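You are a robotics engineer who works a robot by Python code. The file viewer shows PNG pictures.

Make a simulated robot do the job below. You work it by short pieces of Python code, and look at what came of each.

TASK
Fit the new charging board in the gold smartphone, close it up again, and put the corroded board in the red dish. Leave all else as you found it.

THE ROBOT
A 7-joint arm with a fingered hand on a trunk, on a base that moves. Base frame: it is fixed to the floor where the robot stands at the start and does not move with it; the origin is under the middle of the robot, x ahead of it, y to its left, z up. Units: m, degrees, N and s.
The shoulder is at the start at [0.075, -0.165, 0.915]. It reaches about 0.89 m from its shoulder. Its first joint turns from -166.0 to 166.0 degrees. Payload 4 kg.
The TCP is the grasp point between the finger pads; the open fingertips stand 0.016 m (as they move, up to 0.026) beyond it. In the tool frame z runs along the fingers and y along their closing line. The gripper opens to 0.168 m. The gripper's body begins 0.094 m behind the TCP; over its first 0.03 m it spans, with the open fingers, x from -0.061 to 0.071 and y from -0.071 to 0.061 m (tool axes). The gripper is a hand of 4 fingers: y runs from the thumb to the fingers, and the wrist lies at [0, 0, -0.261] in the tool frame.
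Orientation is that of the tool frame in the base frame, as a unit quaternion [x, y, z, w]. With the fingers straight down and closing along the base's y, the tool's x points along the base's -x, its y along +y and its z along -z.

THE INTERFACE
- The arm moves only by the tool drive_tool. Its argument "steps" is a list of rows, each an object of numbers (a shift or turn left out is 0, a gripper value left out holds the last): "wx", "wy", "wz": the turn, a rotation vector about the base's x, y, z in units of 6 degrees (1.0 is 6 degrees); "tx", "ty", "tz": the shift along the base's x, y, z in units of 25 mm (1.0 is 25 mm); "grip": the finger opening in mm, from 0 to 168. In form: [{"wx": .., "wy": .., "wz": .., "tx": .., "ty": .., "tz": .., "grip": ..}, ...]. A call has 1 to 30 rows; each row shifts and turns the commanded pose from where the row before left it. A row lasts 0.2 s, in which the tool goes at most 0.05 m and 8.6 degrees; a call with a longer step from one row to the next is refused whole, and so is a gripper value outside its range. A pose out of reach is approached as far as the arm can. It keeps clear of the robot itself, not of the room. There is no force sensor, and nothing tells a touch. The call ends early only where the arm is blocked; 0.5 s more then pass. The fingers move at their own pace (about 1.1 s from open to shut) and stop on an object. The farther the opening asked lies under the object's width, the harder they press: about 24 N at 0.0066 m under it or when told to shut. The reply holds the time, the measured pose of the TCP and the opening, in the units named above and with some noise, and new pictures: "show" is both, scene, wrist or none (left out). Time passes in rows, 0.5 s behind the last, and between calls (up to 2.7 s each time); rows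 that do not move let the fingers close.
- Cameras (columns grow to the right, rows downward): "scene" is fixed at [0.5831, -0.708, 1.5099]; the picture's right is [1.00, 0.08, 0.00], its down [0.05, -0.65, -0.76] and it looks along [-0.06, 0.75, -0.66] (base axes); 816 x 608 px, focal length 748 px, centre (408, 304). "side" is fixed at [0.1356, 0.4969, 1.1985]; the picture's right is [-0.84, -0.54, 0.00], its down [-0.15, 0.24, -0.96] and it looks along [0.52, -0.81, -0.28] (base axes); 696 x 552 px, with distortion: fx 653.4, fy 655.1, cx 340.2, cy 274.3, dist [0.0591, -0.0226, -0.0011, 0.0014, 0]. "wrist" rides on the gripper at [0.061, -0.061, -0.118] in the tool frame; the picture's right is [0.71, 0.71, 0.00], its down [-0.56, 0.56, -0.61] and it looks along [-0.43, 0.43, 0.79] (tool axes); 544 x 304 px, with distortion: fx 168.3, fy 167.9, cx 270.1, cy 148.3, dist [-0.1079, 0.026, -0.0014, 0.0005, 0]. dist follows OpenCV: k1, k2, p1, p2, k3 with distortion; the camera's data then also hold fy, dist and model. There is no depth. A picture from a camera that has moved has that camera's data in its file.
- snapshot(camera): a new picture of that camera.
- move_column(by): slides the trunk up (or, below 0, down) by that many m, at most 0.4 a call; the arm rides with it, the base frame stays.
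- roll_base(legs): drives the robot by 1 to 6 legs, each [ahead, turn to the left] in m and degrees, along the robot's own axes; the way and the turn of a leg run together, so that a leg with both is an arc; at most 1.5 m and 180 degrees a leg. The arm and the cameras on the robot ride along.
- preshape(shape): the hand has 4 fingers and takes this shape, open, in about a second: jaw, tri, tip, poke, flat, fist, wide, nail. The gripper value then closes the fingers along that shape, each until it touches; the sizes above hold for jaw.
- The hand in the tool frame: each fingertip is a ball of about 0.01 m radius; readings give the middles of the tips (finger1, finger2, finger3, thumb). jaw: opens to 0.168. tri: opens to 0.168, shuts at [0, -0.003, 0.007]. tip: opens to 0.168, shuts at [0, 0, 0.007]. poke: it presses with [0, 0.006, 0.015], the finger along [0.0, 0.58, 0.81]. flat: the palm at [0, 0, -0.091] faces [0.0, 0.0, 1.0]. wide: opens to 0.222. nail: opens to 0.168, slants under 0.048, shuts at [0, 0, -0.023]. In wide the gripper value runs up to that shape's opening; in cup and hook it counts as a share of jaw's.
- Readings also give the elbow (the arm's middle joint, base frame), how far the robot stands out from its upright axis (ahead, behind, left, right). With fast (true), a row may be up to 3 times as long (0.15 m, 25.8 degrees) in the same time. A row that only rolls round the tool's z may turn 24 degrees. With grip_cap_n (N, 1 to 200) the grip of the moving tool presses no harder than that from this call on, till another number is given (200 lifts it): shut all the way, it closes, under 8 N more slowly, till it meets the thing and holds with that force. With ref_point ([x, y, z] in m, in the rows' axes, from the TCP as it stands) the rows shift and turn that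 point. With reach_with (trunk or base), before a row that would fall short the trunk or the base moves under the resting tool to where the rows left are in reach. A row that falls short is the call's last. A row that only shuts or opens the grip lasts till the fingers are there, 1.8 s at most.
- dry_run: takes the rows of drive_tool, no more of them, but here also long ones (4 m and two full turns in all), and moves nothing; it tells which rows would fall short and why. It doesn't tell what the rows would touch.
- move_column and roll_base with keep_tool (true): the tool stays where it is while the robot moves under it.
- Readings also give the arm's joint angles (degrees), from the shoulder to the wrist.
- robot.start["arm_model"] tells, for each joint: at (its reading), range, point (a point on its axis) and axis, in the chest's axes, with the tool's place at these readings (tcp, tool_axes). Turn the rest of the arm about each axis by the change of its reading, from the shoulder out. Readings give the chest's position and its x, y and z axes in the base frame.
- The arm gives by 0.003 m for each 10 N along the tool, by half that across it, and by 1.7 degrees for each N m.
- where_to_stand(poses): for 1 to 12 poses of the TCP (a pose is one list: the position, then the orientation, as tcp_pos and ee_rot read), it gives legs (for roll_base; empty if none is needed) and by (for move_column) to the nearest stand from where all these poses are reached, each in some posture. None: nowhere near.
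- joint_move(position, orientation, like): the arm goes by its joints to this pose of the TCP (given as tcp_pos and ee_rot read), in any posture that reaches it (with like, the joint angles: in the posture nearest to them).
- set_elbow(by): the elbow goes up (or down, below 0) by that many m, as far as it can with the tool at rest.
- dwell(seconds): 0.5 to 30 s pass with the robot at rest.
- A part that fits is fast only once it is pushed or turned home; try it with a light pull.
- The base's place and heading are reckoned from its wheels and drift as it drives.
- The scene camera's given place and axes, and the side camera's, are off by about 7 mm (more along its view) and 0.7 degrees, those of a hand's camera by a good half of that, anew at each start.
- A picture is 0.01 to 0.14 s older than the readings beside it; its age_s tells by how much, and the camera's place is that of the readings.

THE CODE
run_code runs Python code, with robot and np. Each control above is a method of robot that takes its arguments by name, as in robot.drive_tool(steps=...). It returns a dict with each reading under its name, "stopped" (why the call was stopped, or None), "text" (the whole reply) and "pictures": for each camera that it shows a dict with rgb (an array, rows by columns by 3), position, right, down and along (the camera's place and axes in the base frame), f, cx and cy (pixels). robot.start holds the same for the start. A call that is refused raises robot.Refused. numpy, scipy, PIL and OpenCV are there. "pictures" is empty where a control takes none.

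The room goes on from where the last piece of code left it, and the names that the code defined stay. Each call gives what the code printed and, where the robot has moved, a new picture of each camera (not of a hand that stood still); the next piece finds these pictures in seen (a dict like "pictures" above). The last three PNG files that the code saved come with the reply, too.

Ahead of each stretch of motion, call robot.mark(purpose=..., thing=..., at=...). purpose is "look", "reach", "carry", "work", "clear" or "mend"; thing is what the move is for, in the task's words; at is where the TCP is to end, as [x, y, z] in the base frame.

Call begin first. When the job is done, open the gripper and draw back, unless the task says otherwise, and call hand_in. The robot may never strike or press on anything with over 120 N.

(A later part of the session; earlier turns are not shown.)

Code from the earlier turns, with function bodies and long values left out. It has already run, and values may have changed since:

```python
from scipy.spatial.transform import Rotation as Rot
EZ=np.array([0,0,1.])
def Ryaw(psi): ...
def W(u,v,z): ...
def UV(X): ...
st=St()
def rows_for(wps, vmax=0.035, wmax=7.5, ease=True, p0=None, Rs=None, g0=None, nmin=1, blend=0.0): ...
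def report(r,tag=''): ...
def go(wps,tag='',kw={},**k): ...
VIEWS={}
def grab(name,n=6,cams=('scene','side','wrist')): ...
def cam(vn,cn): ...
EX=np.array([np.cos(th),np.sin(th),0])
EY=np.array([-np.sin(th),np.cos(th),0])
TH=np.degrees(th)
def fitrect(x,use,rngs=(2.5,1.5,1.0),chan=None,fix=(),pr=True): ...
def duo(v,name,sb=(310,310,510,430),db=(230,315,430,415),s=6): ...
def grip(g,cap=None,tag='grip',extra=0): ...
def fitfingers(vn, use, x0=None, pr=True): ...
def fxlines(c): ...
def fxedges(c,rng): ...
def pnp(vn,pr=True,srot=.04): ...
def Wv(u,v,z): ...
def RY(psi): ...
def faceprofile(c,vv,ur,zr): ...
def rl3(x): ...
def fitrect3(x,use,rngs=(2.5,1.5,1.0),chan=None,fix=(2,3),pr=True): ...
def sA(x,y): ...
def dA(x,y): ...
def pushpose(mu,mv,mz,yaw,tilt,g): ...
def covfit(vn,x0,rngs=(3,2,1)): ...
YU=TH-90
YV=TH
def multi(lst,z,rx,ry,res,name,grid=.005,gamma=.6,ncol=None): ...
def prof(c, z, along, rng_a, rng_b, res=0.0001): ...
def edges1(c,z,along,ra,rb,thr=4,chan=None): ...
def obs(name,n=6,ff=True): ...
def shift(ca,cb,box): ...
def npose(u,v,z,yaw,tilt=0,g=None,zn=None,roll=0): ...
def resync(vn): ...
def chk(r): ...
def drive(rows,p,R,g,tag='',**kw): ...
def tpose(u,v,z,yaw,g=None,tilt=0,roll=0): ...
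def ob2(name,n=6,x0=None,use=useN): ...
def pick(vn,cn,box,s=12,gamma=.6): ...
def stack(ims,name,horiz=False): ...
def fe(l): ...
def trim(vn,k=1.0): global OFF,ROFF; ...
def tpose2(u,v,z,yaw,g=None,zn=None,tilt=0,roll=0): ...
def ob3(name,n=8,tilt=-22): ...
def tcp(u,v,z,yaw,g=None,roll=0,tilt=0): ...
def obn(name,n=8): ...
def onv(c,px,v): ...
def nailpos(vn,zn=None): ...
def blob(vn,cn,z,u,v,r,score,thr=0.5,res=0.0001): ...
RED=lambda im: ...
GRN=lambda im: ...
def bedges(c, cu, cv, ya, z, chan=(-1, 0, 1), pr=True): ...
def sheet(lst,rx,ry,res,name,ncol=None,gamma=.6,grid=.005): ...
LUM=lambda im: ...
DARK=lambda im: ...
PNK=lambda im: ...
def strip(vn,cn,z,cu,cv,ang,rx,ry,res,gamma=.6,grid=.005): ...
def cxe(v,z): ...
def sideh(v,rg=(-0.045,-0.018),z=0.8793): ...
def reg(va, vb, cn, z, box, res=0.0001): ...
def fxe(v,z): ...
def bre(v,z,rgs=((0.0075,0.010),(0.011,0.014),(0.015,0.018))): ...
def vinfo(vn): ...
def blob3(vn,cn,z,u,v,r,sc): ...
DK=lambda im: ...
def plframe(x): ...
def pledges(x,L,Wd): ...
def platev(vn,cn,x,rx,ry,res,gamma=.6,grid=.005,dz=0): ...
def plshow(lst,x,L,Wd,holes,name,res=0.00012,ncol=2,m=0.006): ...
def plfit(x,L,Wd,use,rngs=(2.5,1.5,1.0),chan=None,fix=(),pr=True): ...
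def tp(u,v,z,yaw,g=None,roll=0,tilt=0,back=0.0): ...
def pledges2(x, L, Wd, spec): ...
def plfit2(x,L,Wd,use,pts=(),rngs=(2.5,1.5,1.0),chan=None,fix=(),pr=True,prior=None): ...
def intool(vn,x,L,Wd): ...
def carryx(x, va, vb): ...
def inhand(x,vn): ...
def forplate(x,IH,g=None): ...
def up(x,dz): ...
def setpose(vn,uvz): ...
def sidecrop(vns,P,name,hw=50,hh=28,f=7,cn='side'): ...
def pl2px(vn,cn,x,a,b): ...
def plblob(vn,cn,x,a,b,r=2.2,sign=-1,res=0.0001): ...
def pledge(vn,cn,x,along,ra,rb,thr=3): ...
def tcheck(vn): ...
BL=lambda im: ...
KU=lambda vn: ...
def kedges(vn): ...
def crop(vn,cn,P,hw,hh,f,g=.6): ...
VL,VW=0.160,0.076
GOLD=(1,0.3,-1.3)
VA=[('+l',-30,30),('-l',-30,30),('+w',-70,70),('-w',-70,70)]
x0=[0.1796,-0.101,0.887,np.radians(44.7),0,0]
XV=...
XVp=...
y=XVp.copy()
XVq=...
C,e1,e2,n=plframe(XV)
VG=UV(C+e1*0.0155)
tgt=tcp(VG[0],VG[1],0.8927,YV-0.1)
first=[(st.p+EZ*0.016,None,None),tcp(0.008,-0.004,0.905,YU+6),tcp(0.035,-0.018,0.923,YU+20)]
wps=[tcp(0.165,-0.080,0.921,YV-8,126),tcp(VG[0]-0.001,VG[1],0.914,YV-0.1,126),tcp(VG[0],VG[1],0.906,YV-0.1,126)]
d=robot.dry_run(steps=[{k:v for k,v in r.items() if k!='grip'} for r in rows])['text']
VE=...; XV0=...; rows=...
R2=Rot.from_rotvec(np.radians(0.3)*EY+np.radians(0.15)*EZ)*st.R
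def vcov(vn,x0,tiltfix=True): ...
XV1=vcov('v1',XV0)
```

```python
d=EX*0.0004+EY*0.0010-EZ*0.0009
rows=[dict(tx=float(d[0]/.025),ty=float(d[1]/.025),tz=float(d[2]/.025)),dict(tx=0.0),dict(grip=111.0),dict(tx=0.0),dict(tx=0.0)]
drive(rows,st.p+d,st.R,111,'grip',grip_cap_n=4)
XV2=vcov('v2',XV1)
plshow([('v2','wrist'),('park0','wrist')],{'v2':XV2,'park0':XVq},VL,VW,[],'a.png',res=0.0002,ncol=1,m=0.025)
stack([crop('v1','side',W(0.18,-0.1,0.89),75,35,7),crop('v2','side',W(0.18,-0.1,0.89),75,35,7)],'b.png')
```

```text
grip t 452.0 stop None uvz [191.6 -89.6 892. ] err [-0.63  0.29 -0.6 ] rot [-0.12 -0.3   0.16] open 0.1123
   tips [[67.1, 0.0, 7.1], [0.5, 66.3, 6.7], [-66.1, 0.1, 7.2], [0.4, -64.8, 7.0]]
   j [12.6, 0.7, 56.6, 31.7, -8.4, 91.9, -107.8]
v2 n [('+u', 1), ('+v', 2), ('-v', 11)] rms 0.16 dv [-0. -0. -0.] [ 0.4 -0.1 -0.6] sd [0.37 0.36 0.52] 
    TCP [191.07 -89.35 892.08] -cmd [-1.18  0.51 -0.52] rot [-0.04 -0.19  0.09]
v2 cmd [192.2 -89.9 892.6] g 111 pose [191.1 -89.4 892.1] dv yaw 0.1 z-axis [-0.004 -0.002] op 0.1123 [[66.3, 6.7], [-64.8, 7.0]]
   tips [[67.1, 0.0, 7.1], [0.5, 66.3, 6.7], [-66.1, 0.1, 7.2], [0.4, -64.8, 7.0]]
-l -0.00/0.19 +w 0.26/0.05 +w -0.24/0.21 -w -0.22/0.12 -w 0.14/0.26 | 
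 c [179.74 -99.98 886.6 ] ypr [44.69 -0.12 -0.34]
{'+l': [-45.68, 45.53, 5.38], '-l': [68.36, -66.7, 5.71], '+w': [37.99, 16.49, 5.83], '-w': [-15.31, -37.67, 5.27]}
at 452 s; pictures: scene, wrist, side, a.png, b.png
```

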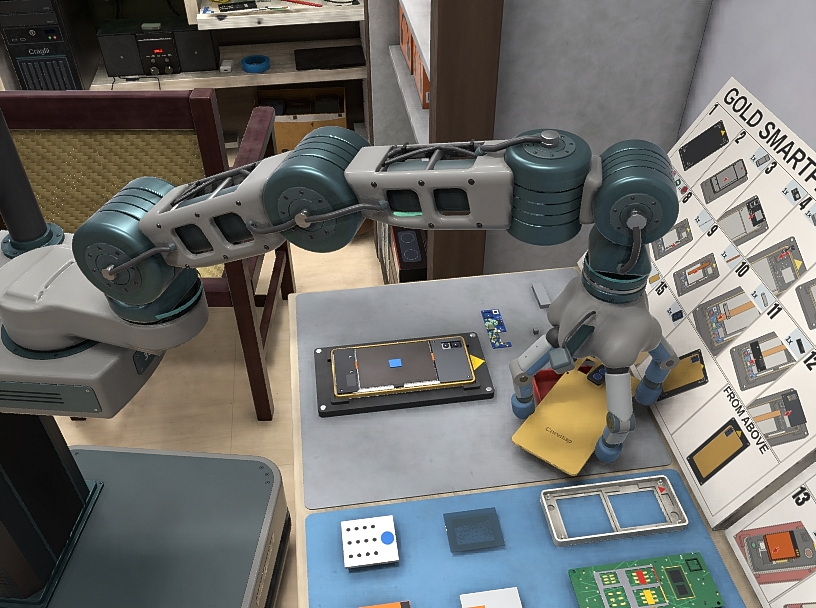

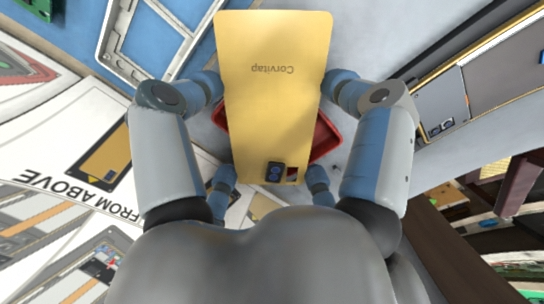

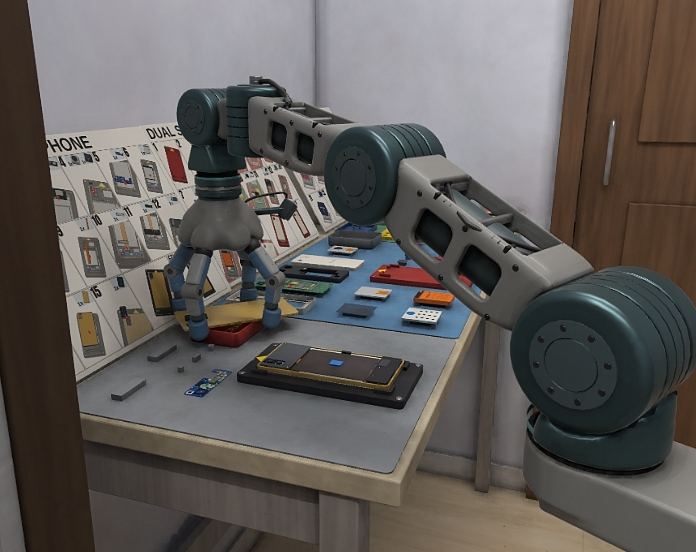

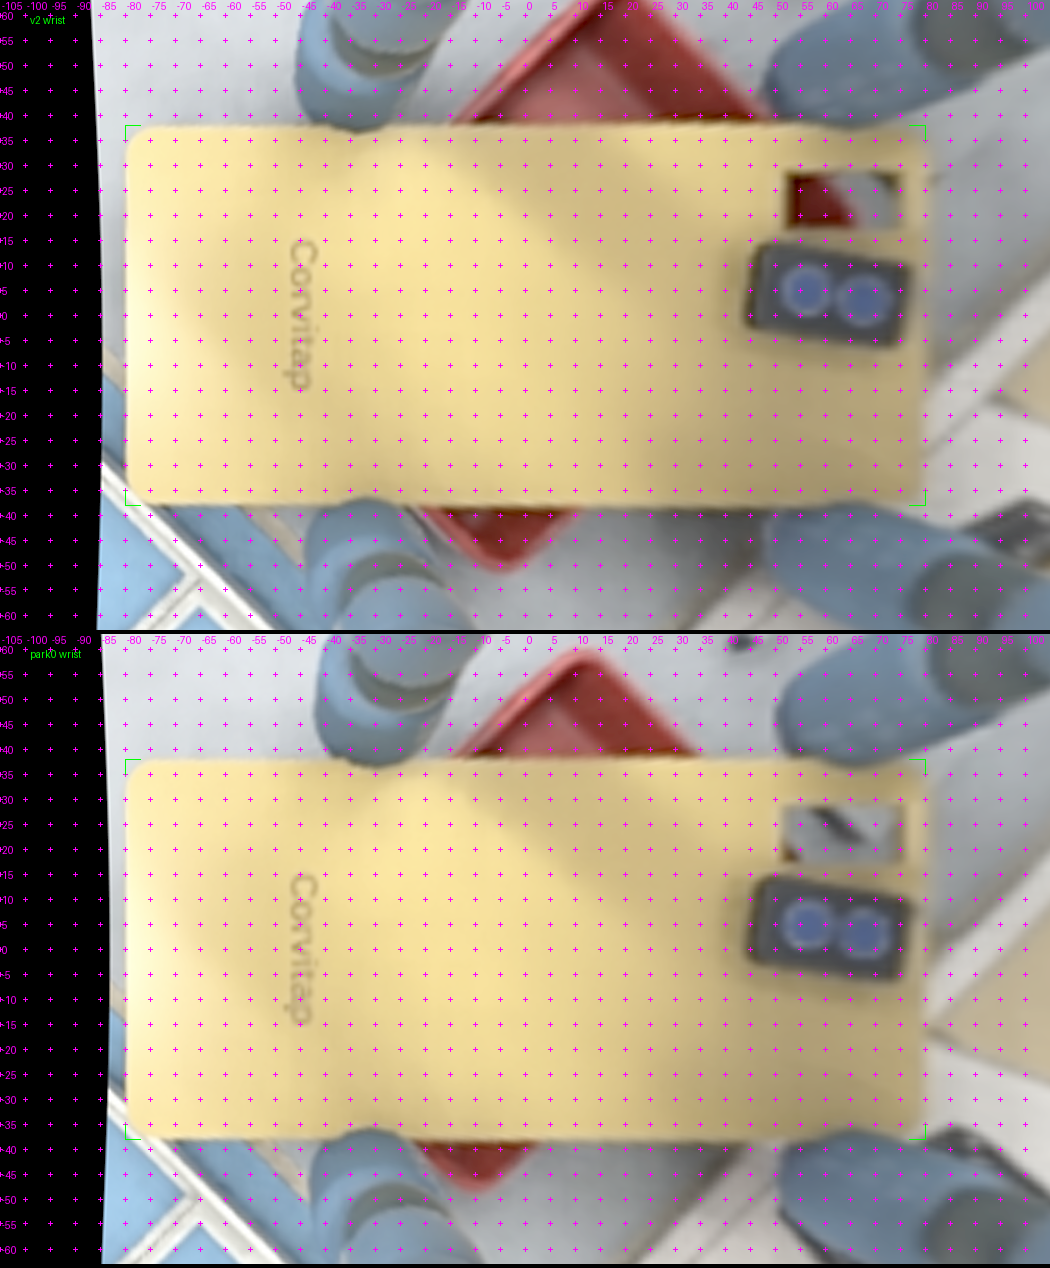

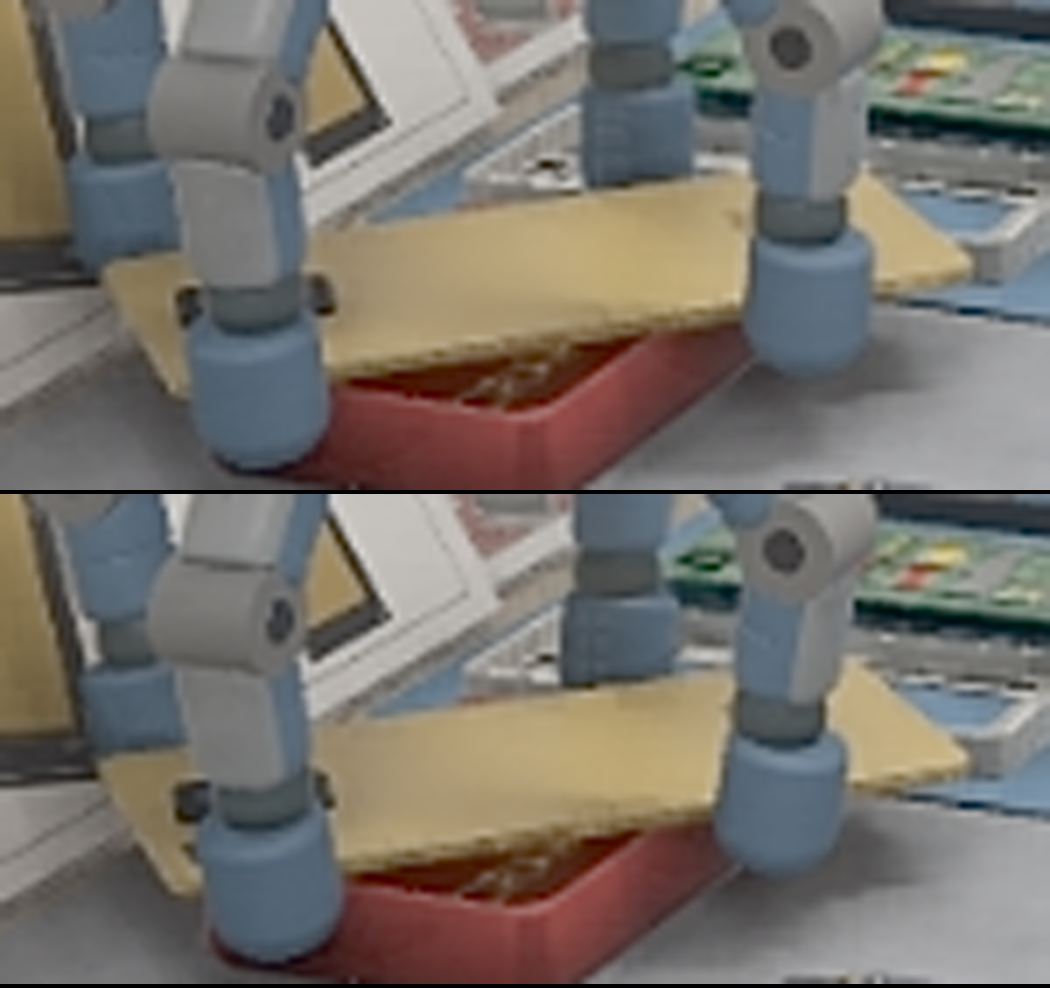

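```python
robot.mark(purpose='carry',thing='back cover',at=[float(a) for a in W(0.0158,0,0.889)])
go([(st.p+EZ*0.008,None,None)],'lift',vmax=0.003)
y=XV2.copy(); y[2]+=0.007
XV3=vcov('v3',y,False)
XV3b=plfit2(XV3,VL,VW,[(cam('v3','wrist'),VE),(cam('v3','side'),[VA[1],('-w',-20,40)]),(cam('v3','scene'),[VA[1],('+w',-70,-45),('+w',-15,35)])],chan=GOLD); intool('v3',XV3b,VL,VW)
stack([crop('v2','side',W(0.18,-0.1,0.89),75,35,7),crop('v3','side',W(0.18,-0.1,0.89),75,35,7)],'b.png')
print('dish',reg('k8','v3','side',0.872,(0.14,0.18,-0.04,-0.02)))
```

```text
lift t 453.5 stop None uvz [190.7 -91.3 900. ] err [-1.54 -1.45 -0.6 ] rot [-0.12 -0.3   0.16] open 0.111
   tips [[65.9, 0.2, 7.6], [0.1, 66.7, 6.3], [-66.1, 0.1, 7.2], [0.3, -64.4, 7.3]]
   j [12.6, 0.1, 57.4, 28.5, -4.0, 94.2, -111.6]
v3 n [('+u', 3), ('+v', 1), ('-v', 12)] rms 0.24 dv [-0.  0. -0.] [-0.3 -0.2 -0.1] sd [0.41 0.38 0.57] 
    TCP [190.03 -89.57 900.44] -cmd [-2.22  0.3  -0.16] rot [-0.19 -0.29  0.18]
v3 cmd [192.2 -89.9 900.6] g 111 pose [190.  -89.6 900.4] dv yaw 0.2 z-axis [-0.003 -0.005] op 0.111 [[66.7, 6.3], [-64.4, 7.3]]
   tips [[65.9, 0.2, 7.6], [0.1, 66.7, 6.3], [-66.1, 0.1, 7.2], [0.3, -64.4, 7.3]]
-l 0.00/0.26 +w 0.02/0.08 +w -0.00/0.23 -w -0.00/0.16 -w 0.00/0.14 | 
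 c [178.51 -99.94 895.35] ypr [44.78  0.77 -2.04]
{'+l': [-45.45, 45.81, 3.65], '-l': [68.54, -66.42, 6.69], '+w': [38.17, 16.77, 6.47], '-w': [-15.08, -37.39, 3.87]}
-l 0.30/0.28 +w -0.02/0.05 +w -0.12/0.21 -w -0.01/0.14 -w 0.00/0.14 | -l -0.49/0.12 -w 0.00/0.31 | -l -0.35/0.23 +w -0.01/0.00 +w 0.13/0.09 | 
 c [ 178.6  -100.28  895.06] ypr [44.76  0.65 -0.62]
{'+l': [-45.57, 45.45, 4.11], '-l': [68.47, -66.74, 6.81], '+w': [38.09, 16.45, 5.82], '-w': [-15.19, -37.74, 5.1]}
dish (-0.1, 0.1, 0.95)
at 454 s; pictures: scene, wrist, side, b.png
```

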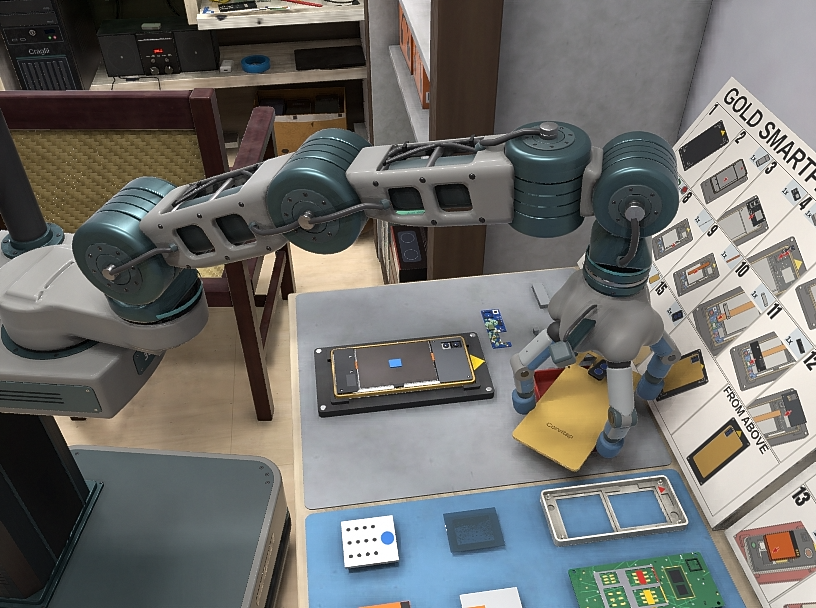

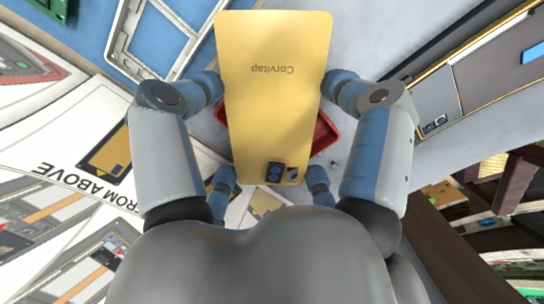

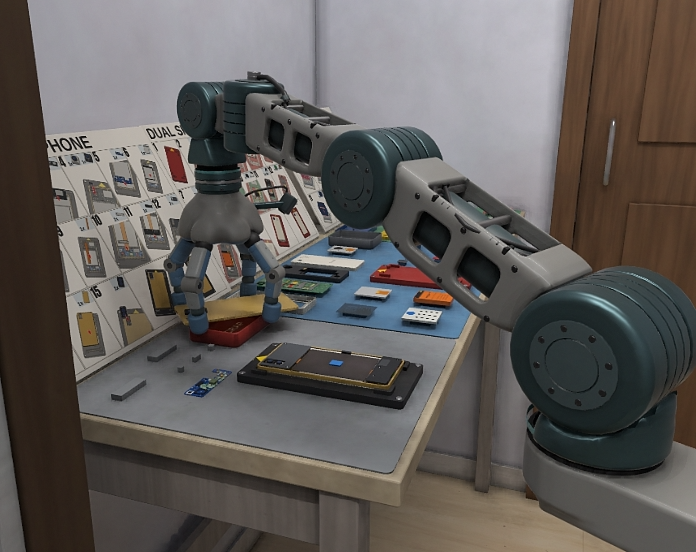

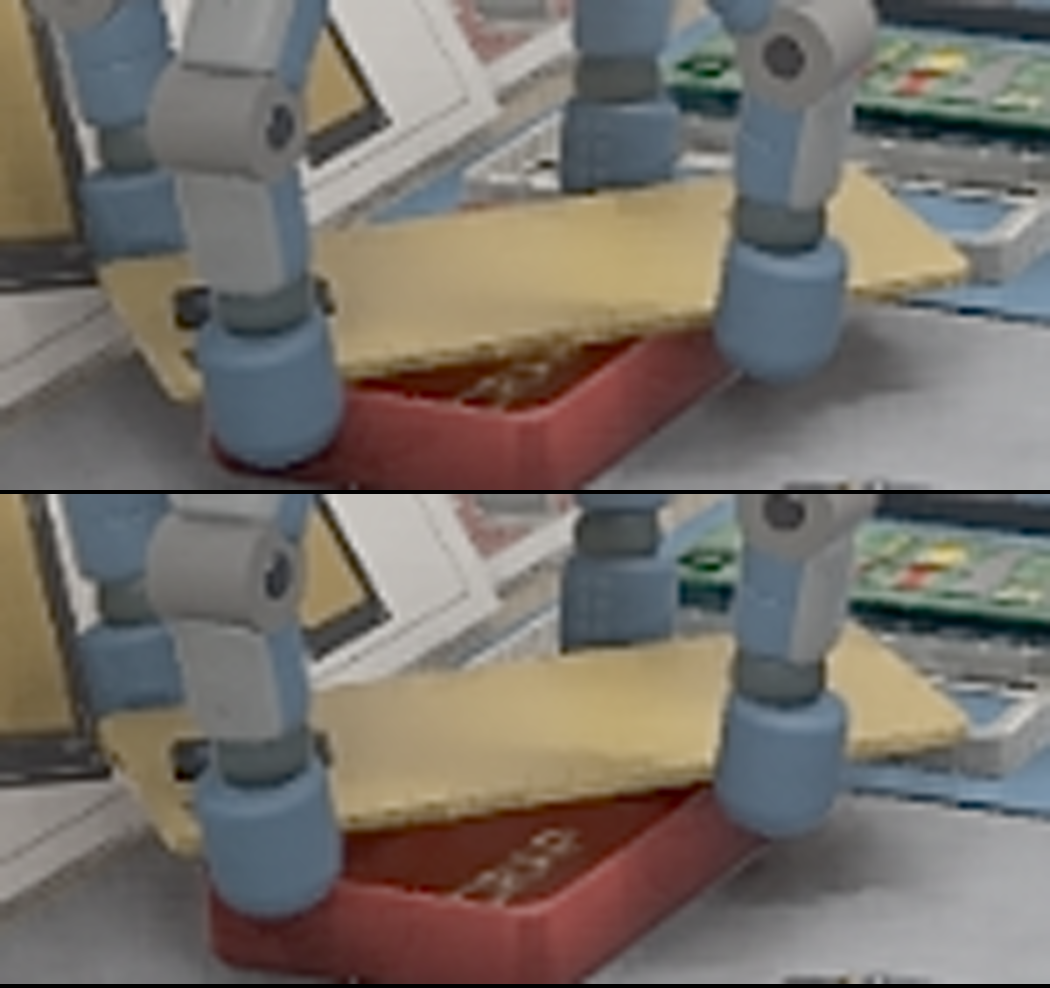

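```python
IHV=inhand(XV3b,'v3'); print(np.round(IHV[0]*1000,2),np.round(IHV[1],3))
# keep the hand level; take place and yaw from the in-hand pose
yawin=np.degrees(np.arctan2(IHV[1][1,0],-IHV[1][0,0])); print(yawin)
OFF=EX*0.0008+EY*0.0005+EZ*0.0006; ROFF=Rot.from_rotvec(np.radians([0.2,0.1,0.0]))
YC=TH-yawin; Rm=Ryaw(YC).as_matrix(); off=Rm@IHV[0]; pT=UV(W(0,0,0.8832)-off); print(np.round(pT*1000,2))
wps=[tcp(0.186,-0.087,0.9075,YV-1),tcp(0.030,-0.007,0.9065,YC+3),tcp(pT[0],pT[1],0.903,YC),tcp(pT[0],pT[1],pT[2]+0.009,YC)]
rows=rows_for(wps,vmax=0.012,wmax=3.5)[0]; print(len(rows)); d=robot.dry_run(steps=rows)['text']; print(d[:200])
if d.startswith('every row'):
    go(wps,'carry',vmax=0.012,wmax=3.5)
    grab('v4',8); pnp('v4'); y=carryx(XV3b,'v3','v4'); print(np.round(y[:3]*1000,2),np.degrees(y[3:]))
    plshow([('v4','wrist'),('v4','scene'),('v4','side')],y,VL,VW,[],'a.png',res=0.00016,ncol=1,m=0.012)
```

```text
[ 11.45 -10.65   5.46] [[-0.713  0.701  0.019]
 [ 0.701  0.713 -0.005]
 [-0.017  0.009 -1.   ]]
44.530653400167935
[ 15.63  -0.44 888.66]
20
every row is in reach
fingertips at the last pose, as now bent (base frame): [[0.486, -0.063, 0.89], [0.576, -0.042, 0.891], [0.598, -0.133, 0.89], [0.508, -0.153, 0.89]]
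carry t 458.0 stop None uvz [ 14.9  -0.2 896.2] err [-1.53 -0.27 -2.06] rot [0.   0.2  0.08] open 0.109
   tips [[64.8, -0.4, 6.8], [-0.4, 63.8, 7.2], [-64.7, 0.9, 7.0], [-1.3, -63.5, 6.2]]
   j [1.5, 15.3, 4.9, 111.6, -0.4, 63.8, -74.7]
v4 n [('+u', 8), ('+v', 17), ('-v', 17)] rms 0.22 dv [-0.   -0.01  0.01] [ 0.6 -1.4 -0.1] sd [0.43 0.13 0.19] 
    TCP [ 15.67  -0.25 896.79] -cmd [-0.76 -0.3  -1.46] rot [0.03 0.14 0.01]
[  0.03   0.22 891.39] [ 0.0058  0.7771 -0.2687]
at 458 s; pictures: scene, wrist, side, a.png
```

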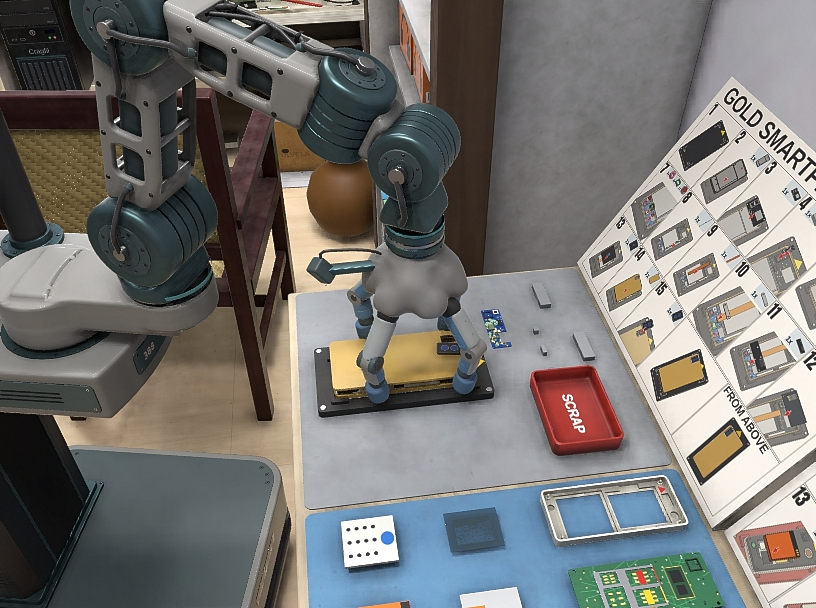

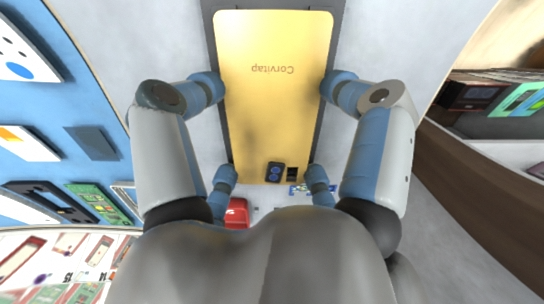

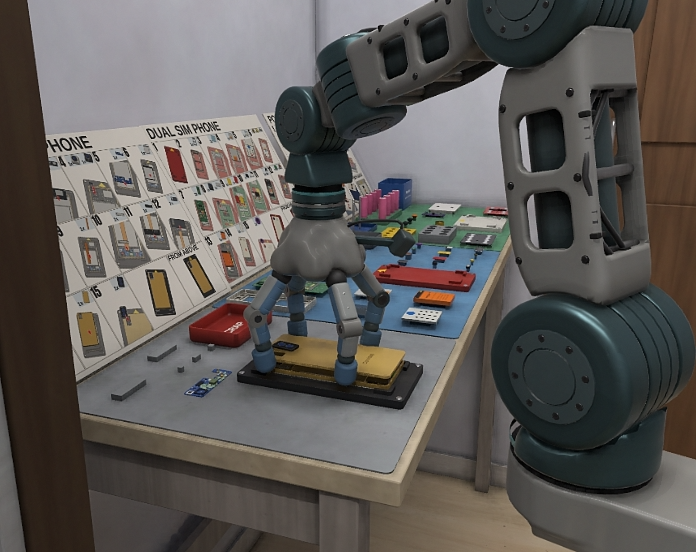

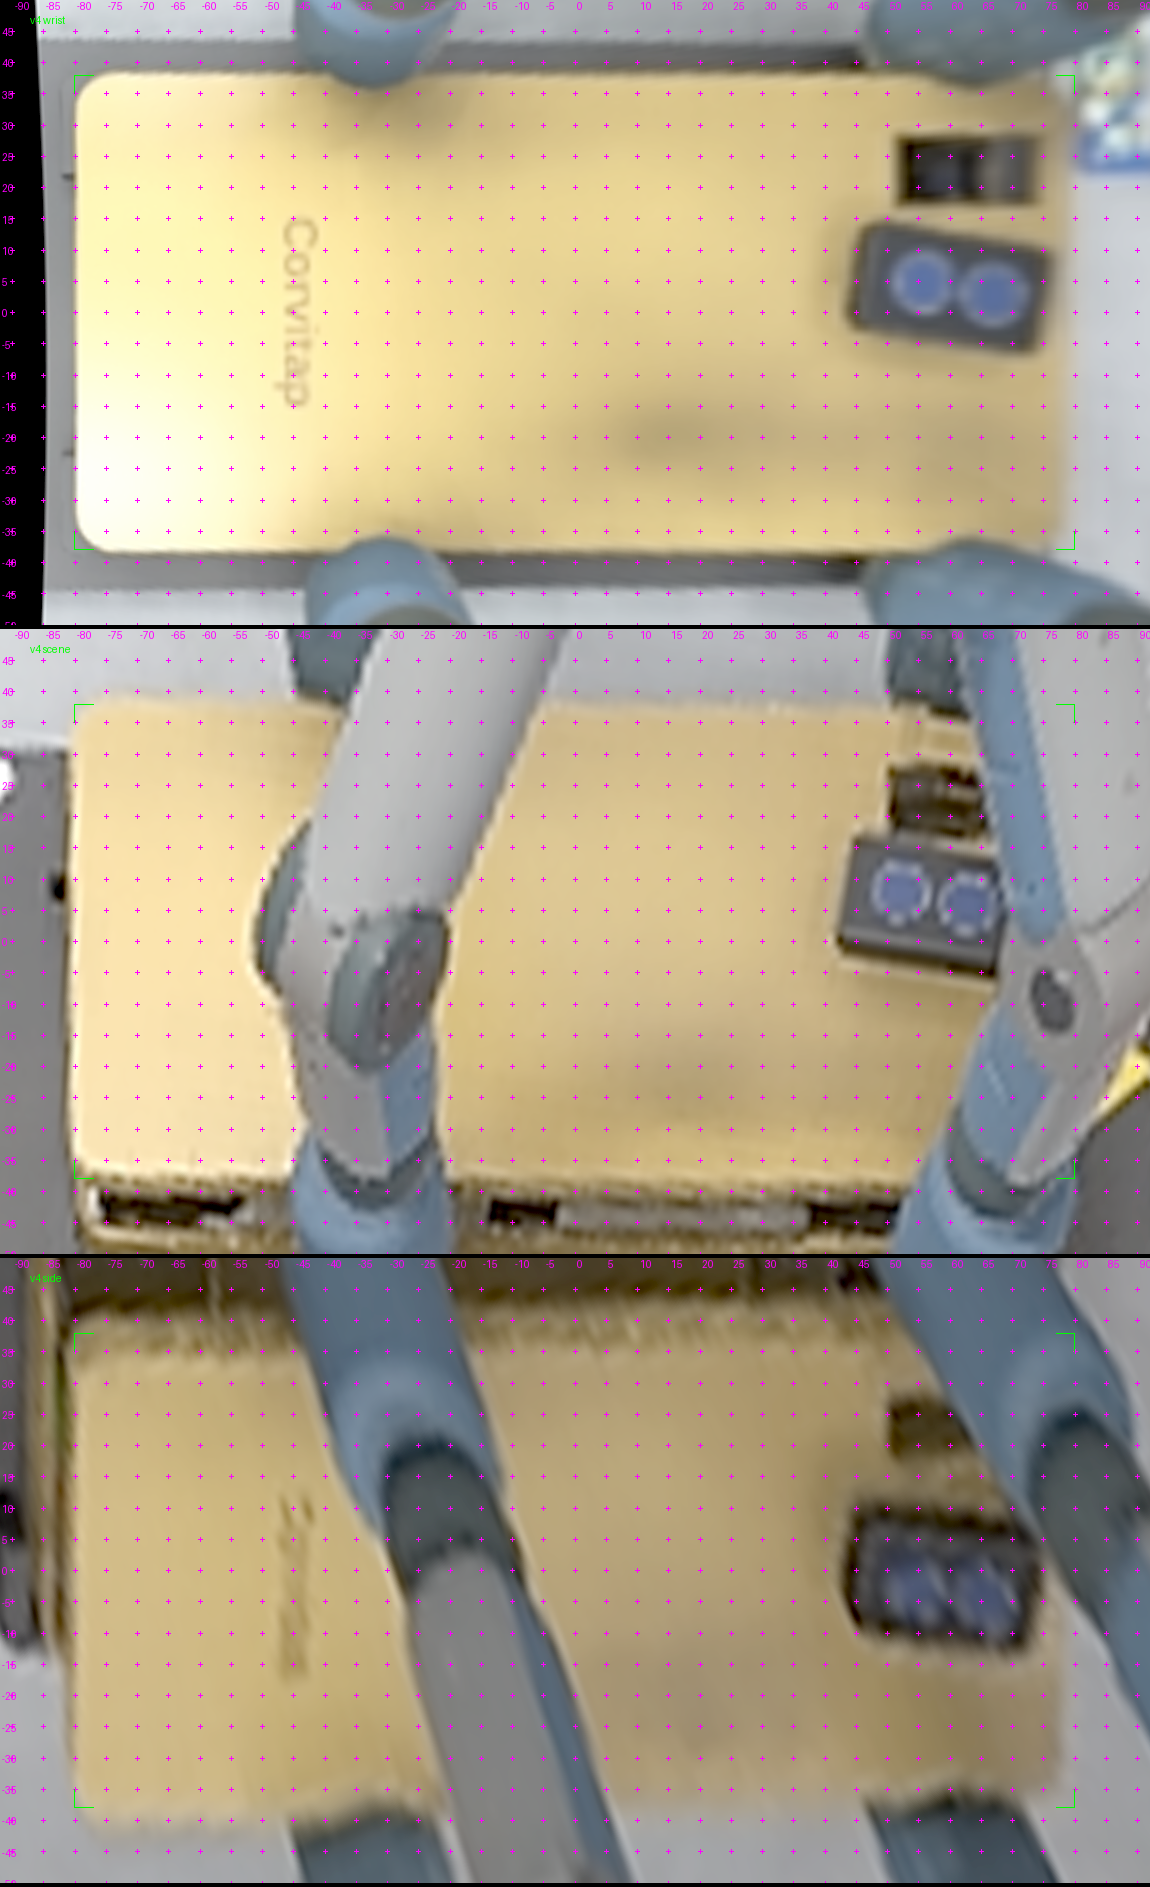

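```python
VH=np.array([0,0,0.8832,0,0,0.])
def vuse(vn): return [(cam(vn,'wrist'),[('-l',-30,30),('+w',-70,-50),('+w',-15,40),('-w',-70,-50),('-w',-12,40)]),(cam(vn,'scene'),[('-l',-30,28),('+w',-70,-50),('+w',5,42),('-w',-70,-50),('-w',-15,42)]),(cam(vn,'side'),[('-l',-32,-15),('-w',-70,-52),('-w',15,40)])]
XVo=plfit2(VH,VL,VW,[(cam('cov_pre','wrist'),[('-l',-30,30),('+w',-70,-50),('+w',-15,30),('-w',-70,-50),('-w',-12,30)]),(cam('start','scene'),[('-l',-30,28),('+w',-70,-50),('+w',5,42),('-w',-70,-50),('-w',-15,42)]),(cam('start','side'),[('-l',-32,-15),('-w',-70,-52),('-w',15,40)])],chan=GOLD)
y2=y.copy(); y2[4]=0
XV4=plfit2(y2,VL,VW,vuse('v4'),chan=GOLD); intool('v4',XV4,VL,VW)
plshow([('v4','wrist'),('v4','scene'),('v4','side')],XV4,VL,VW,[],'a.png',res=0.00016,ncol=1,m=0.012)
stack([crop('start','side',W(0,0,0.885),100,35,7),crop('v4','side',W(0,0,0.885),100,35,7),crop('v4','scene',W(0,0,0.885),100,40,7)],'c.png')
```

```text
-l -0.12/0.19 +w 0.00/0.09 +w -0.25/0.07 -w 0.00/0.11 -w 0.12/0.07 | -l 0.25/0.32 +w 0.13/0.07 +w -0.00/0.08 -w -0.94/0.64 -w 0.12/0.59 | -l -0.37/0.47 -w 0.13/0.07 -w -0.06/0.06 | 
 c [  0.03   0.03 883.1 ] ypr [-0.05  0.06 -0.28]
-l 0.13/0.18 +w -0.10/0.07 +w -0.41/0.14 -w 1.40/0.29 -w 0.00/0.09 | -l -0.62/0.26 +w -0.00/0.11 +w 0.15/0.06 -w 0.09/0.03 -w 0.19/0.24 | -l -0.09/0.18 -w 1.61/0.05 -w 0.68/0.09 | 
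 c [ -0.17  -0.12 891.08] ypr [-0.44  0.71  1.02]
{'+l': [-46.11, 44.63, 4.51], '-l': [68.81, -66.67, 7.03], '+w': [37.79, 16.26, 5.27], '-w': [-15.09, -38.31, 6.26]}
at 458 s; pictures: a.png, c.png
```

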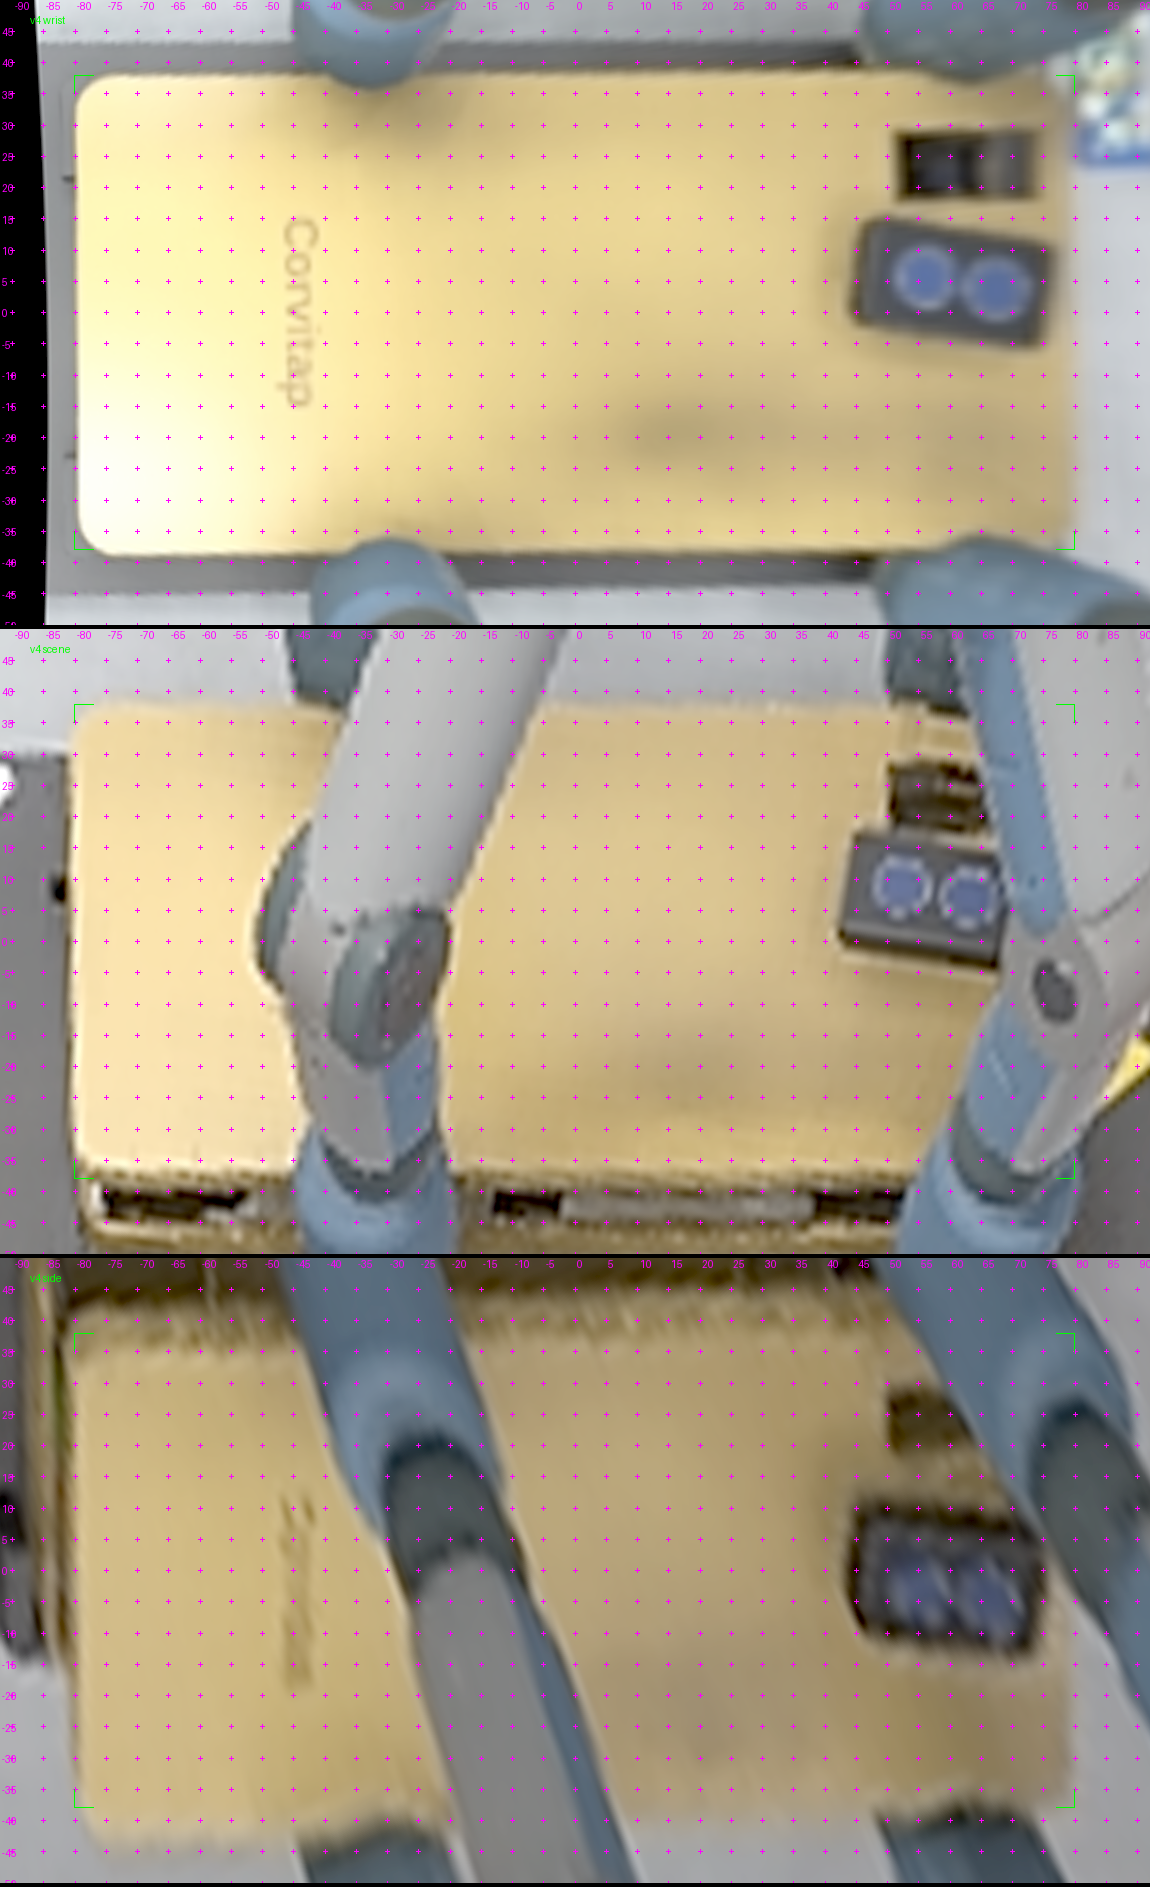

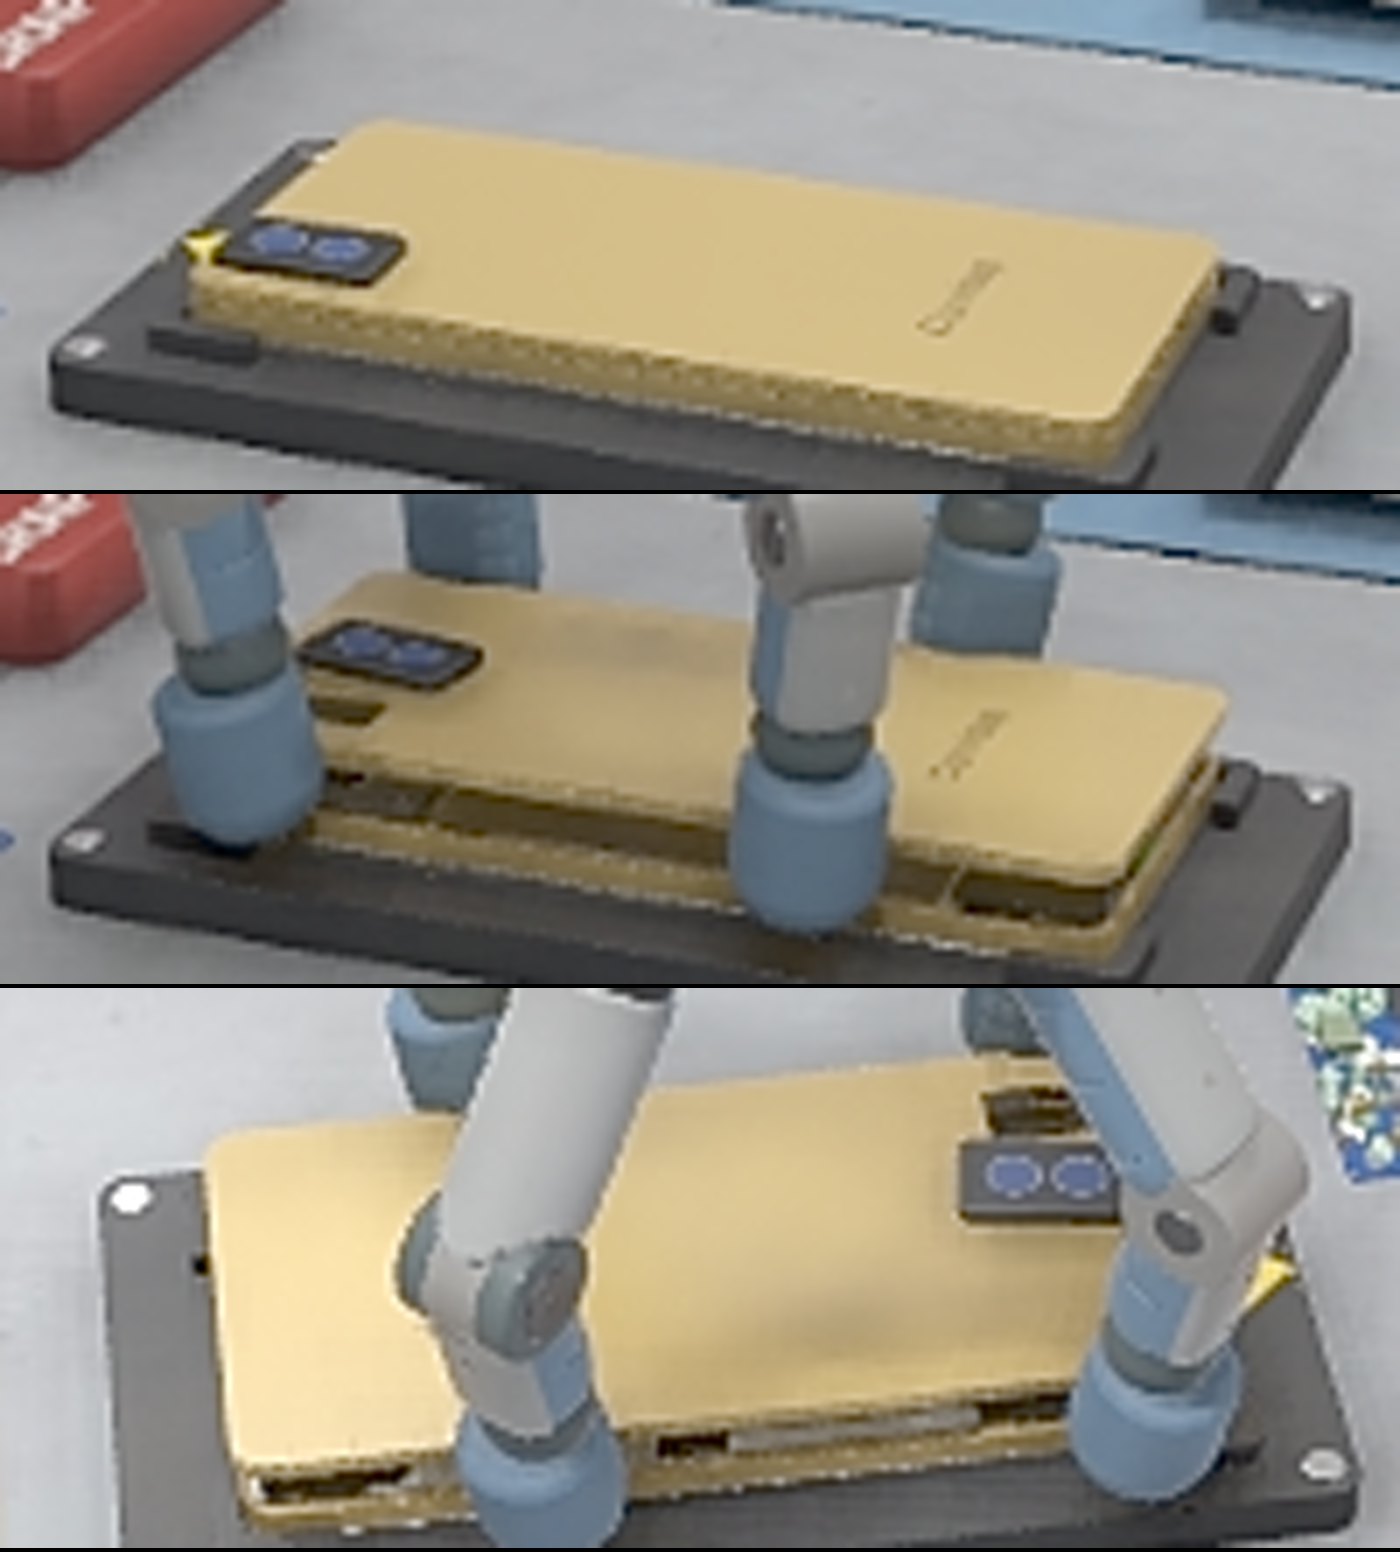

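```python
def vuse(vn): return [(cam(vn,'wrist'),[('-l',-30,30),('+w',-70,-50),('+w',-15,40),('-w',-70,-50),('-w',-12,40),('+l',-30,-12)]),(cam(vn,'scene'),[('-l',-30,25),('+w',-70,-50),('+w',5,42)]),(cam(vn,'side'),[('-w',-70,-52),('-w',15,40)])]
XVo=plfit2(VH,VL,VW,[(cam('cov_pre','wrist'),[('-l',-30,30),('+w',-70,-50),('+w',-15,30),('-w',-70,-50),('-w',-12,30),('+l',-30,-12)]),(cam('start','scene'),[('-l',-30,25),('+w',-70,-50),('+w',5,42)]),(cam('start','side'),[('-w',-70,-52),('-w',15,40)])],chan=GOLD)
XV4=plfit2([0,0.0002,0.8917,0,0,-0.005],VL,VW,vuse('v4'),chan=GOLD,rngs=(1.5,1.2,1)); intool('v4',XV4,VL,VW)
plshow([('v4','wrist'),('v4','scene'),('v4','side')],XV4,VL,VW,[],'a.png',res=0.00016,ncol=1,m=0.012)
```

```text
-l -0.12/0.20 +w -0.00/0.08 +w -0.13/0.09 -w -0.00/0.10 -w 0.12/0.06 +l 0.26/0.07 | -l 0.13/0.30 +w 0.00/0.10 +w 0.12/0.09 | -w 0.01/0.06 -w -0.24/0.06 | 
 c [  0.05   0.09 883.21] ypr [-0.03  0.22 -0.47]
-l 0.17/0.28 +w 0.01/0.10 +w -0.13/0.10 -w 0.48/0.21 -w 0.01/0.11 +l -0.14/0.10 | -l -0.75/0.25 +w 0.11/0.10 +w -0.00/0.07 | -w -0.09/0.06 -w -0.00/0.07 | 
 c [ -0.05   0.22 891.58] ypr [-0.09  0.09 -0.38]
{'+l': [-45.62, 45.3, 4.87], '-l': [68.63, -66.7, 5.65], '+w': [38.1, 16.44, 5.69], '-w': [-15.09, -37.84, 4.83]}
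at 458 s; pictures: a.png
```

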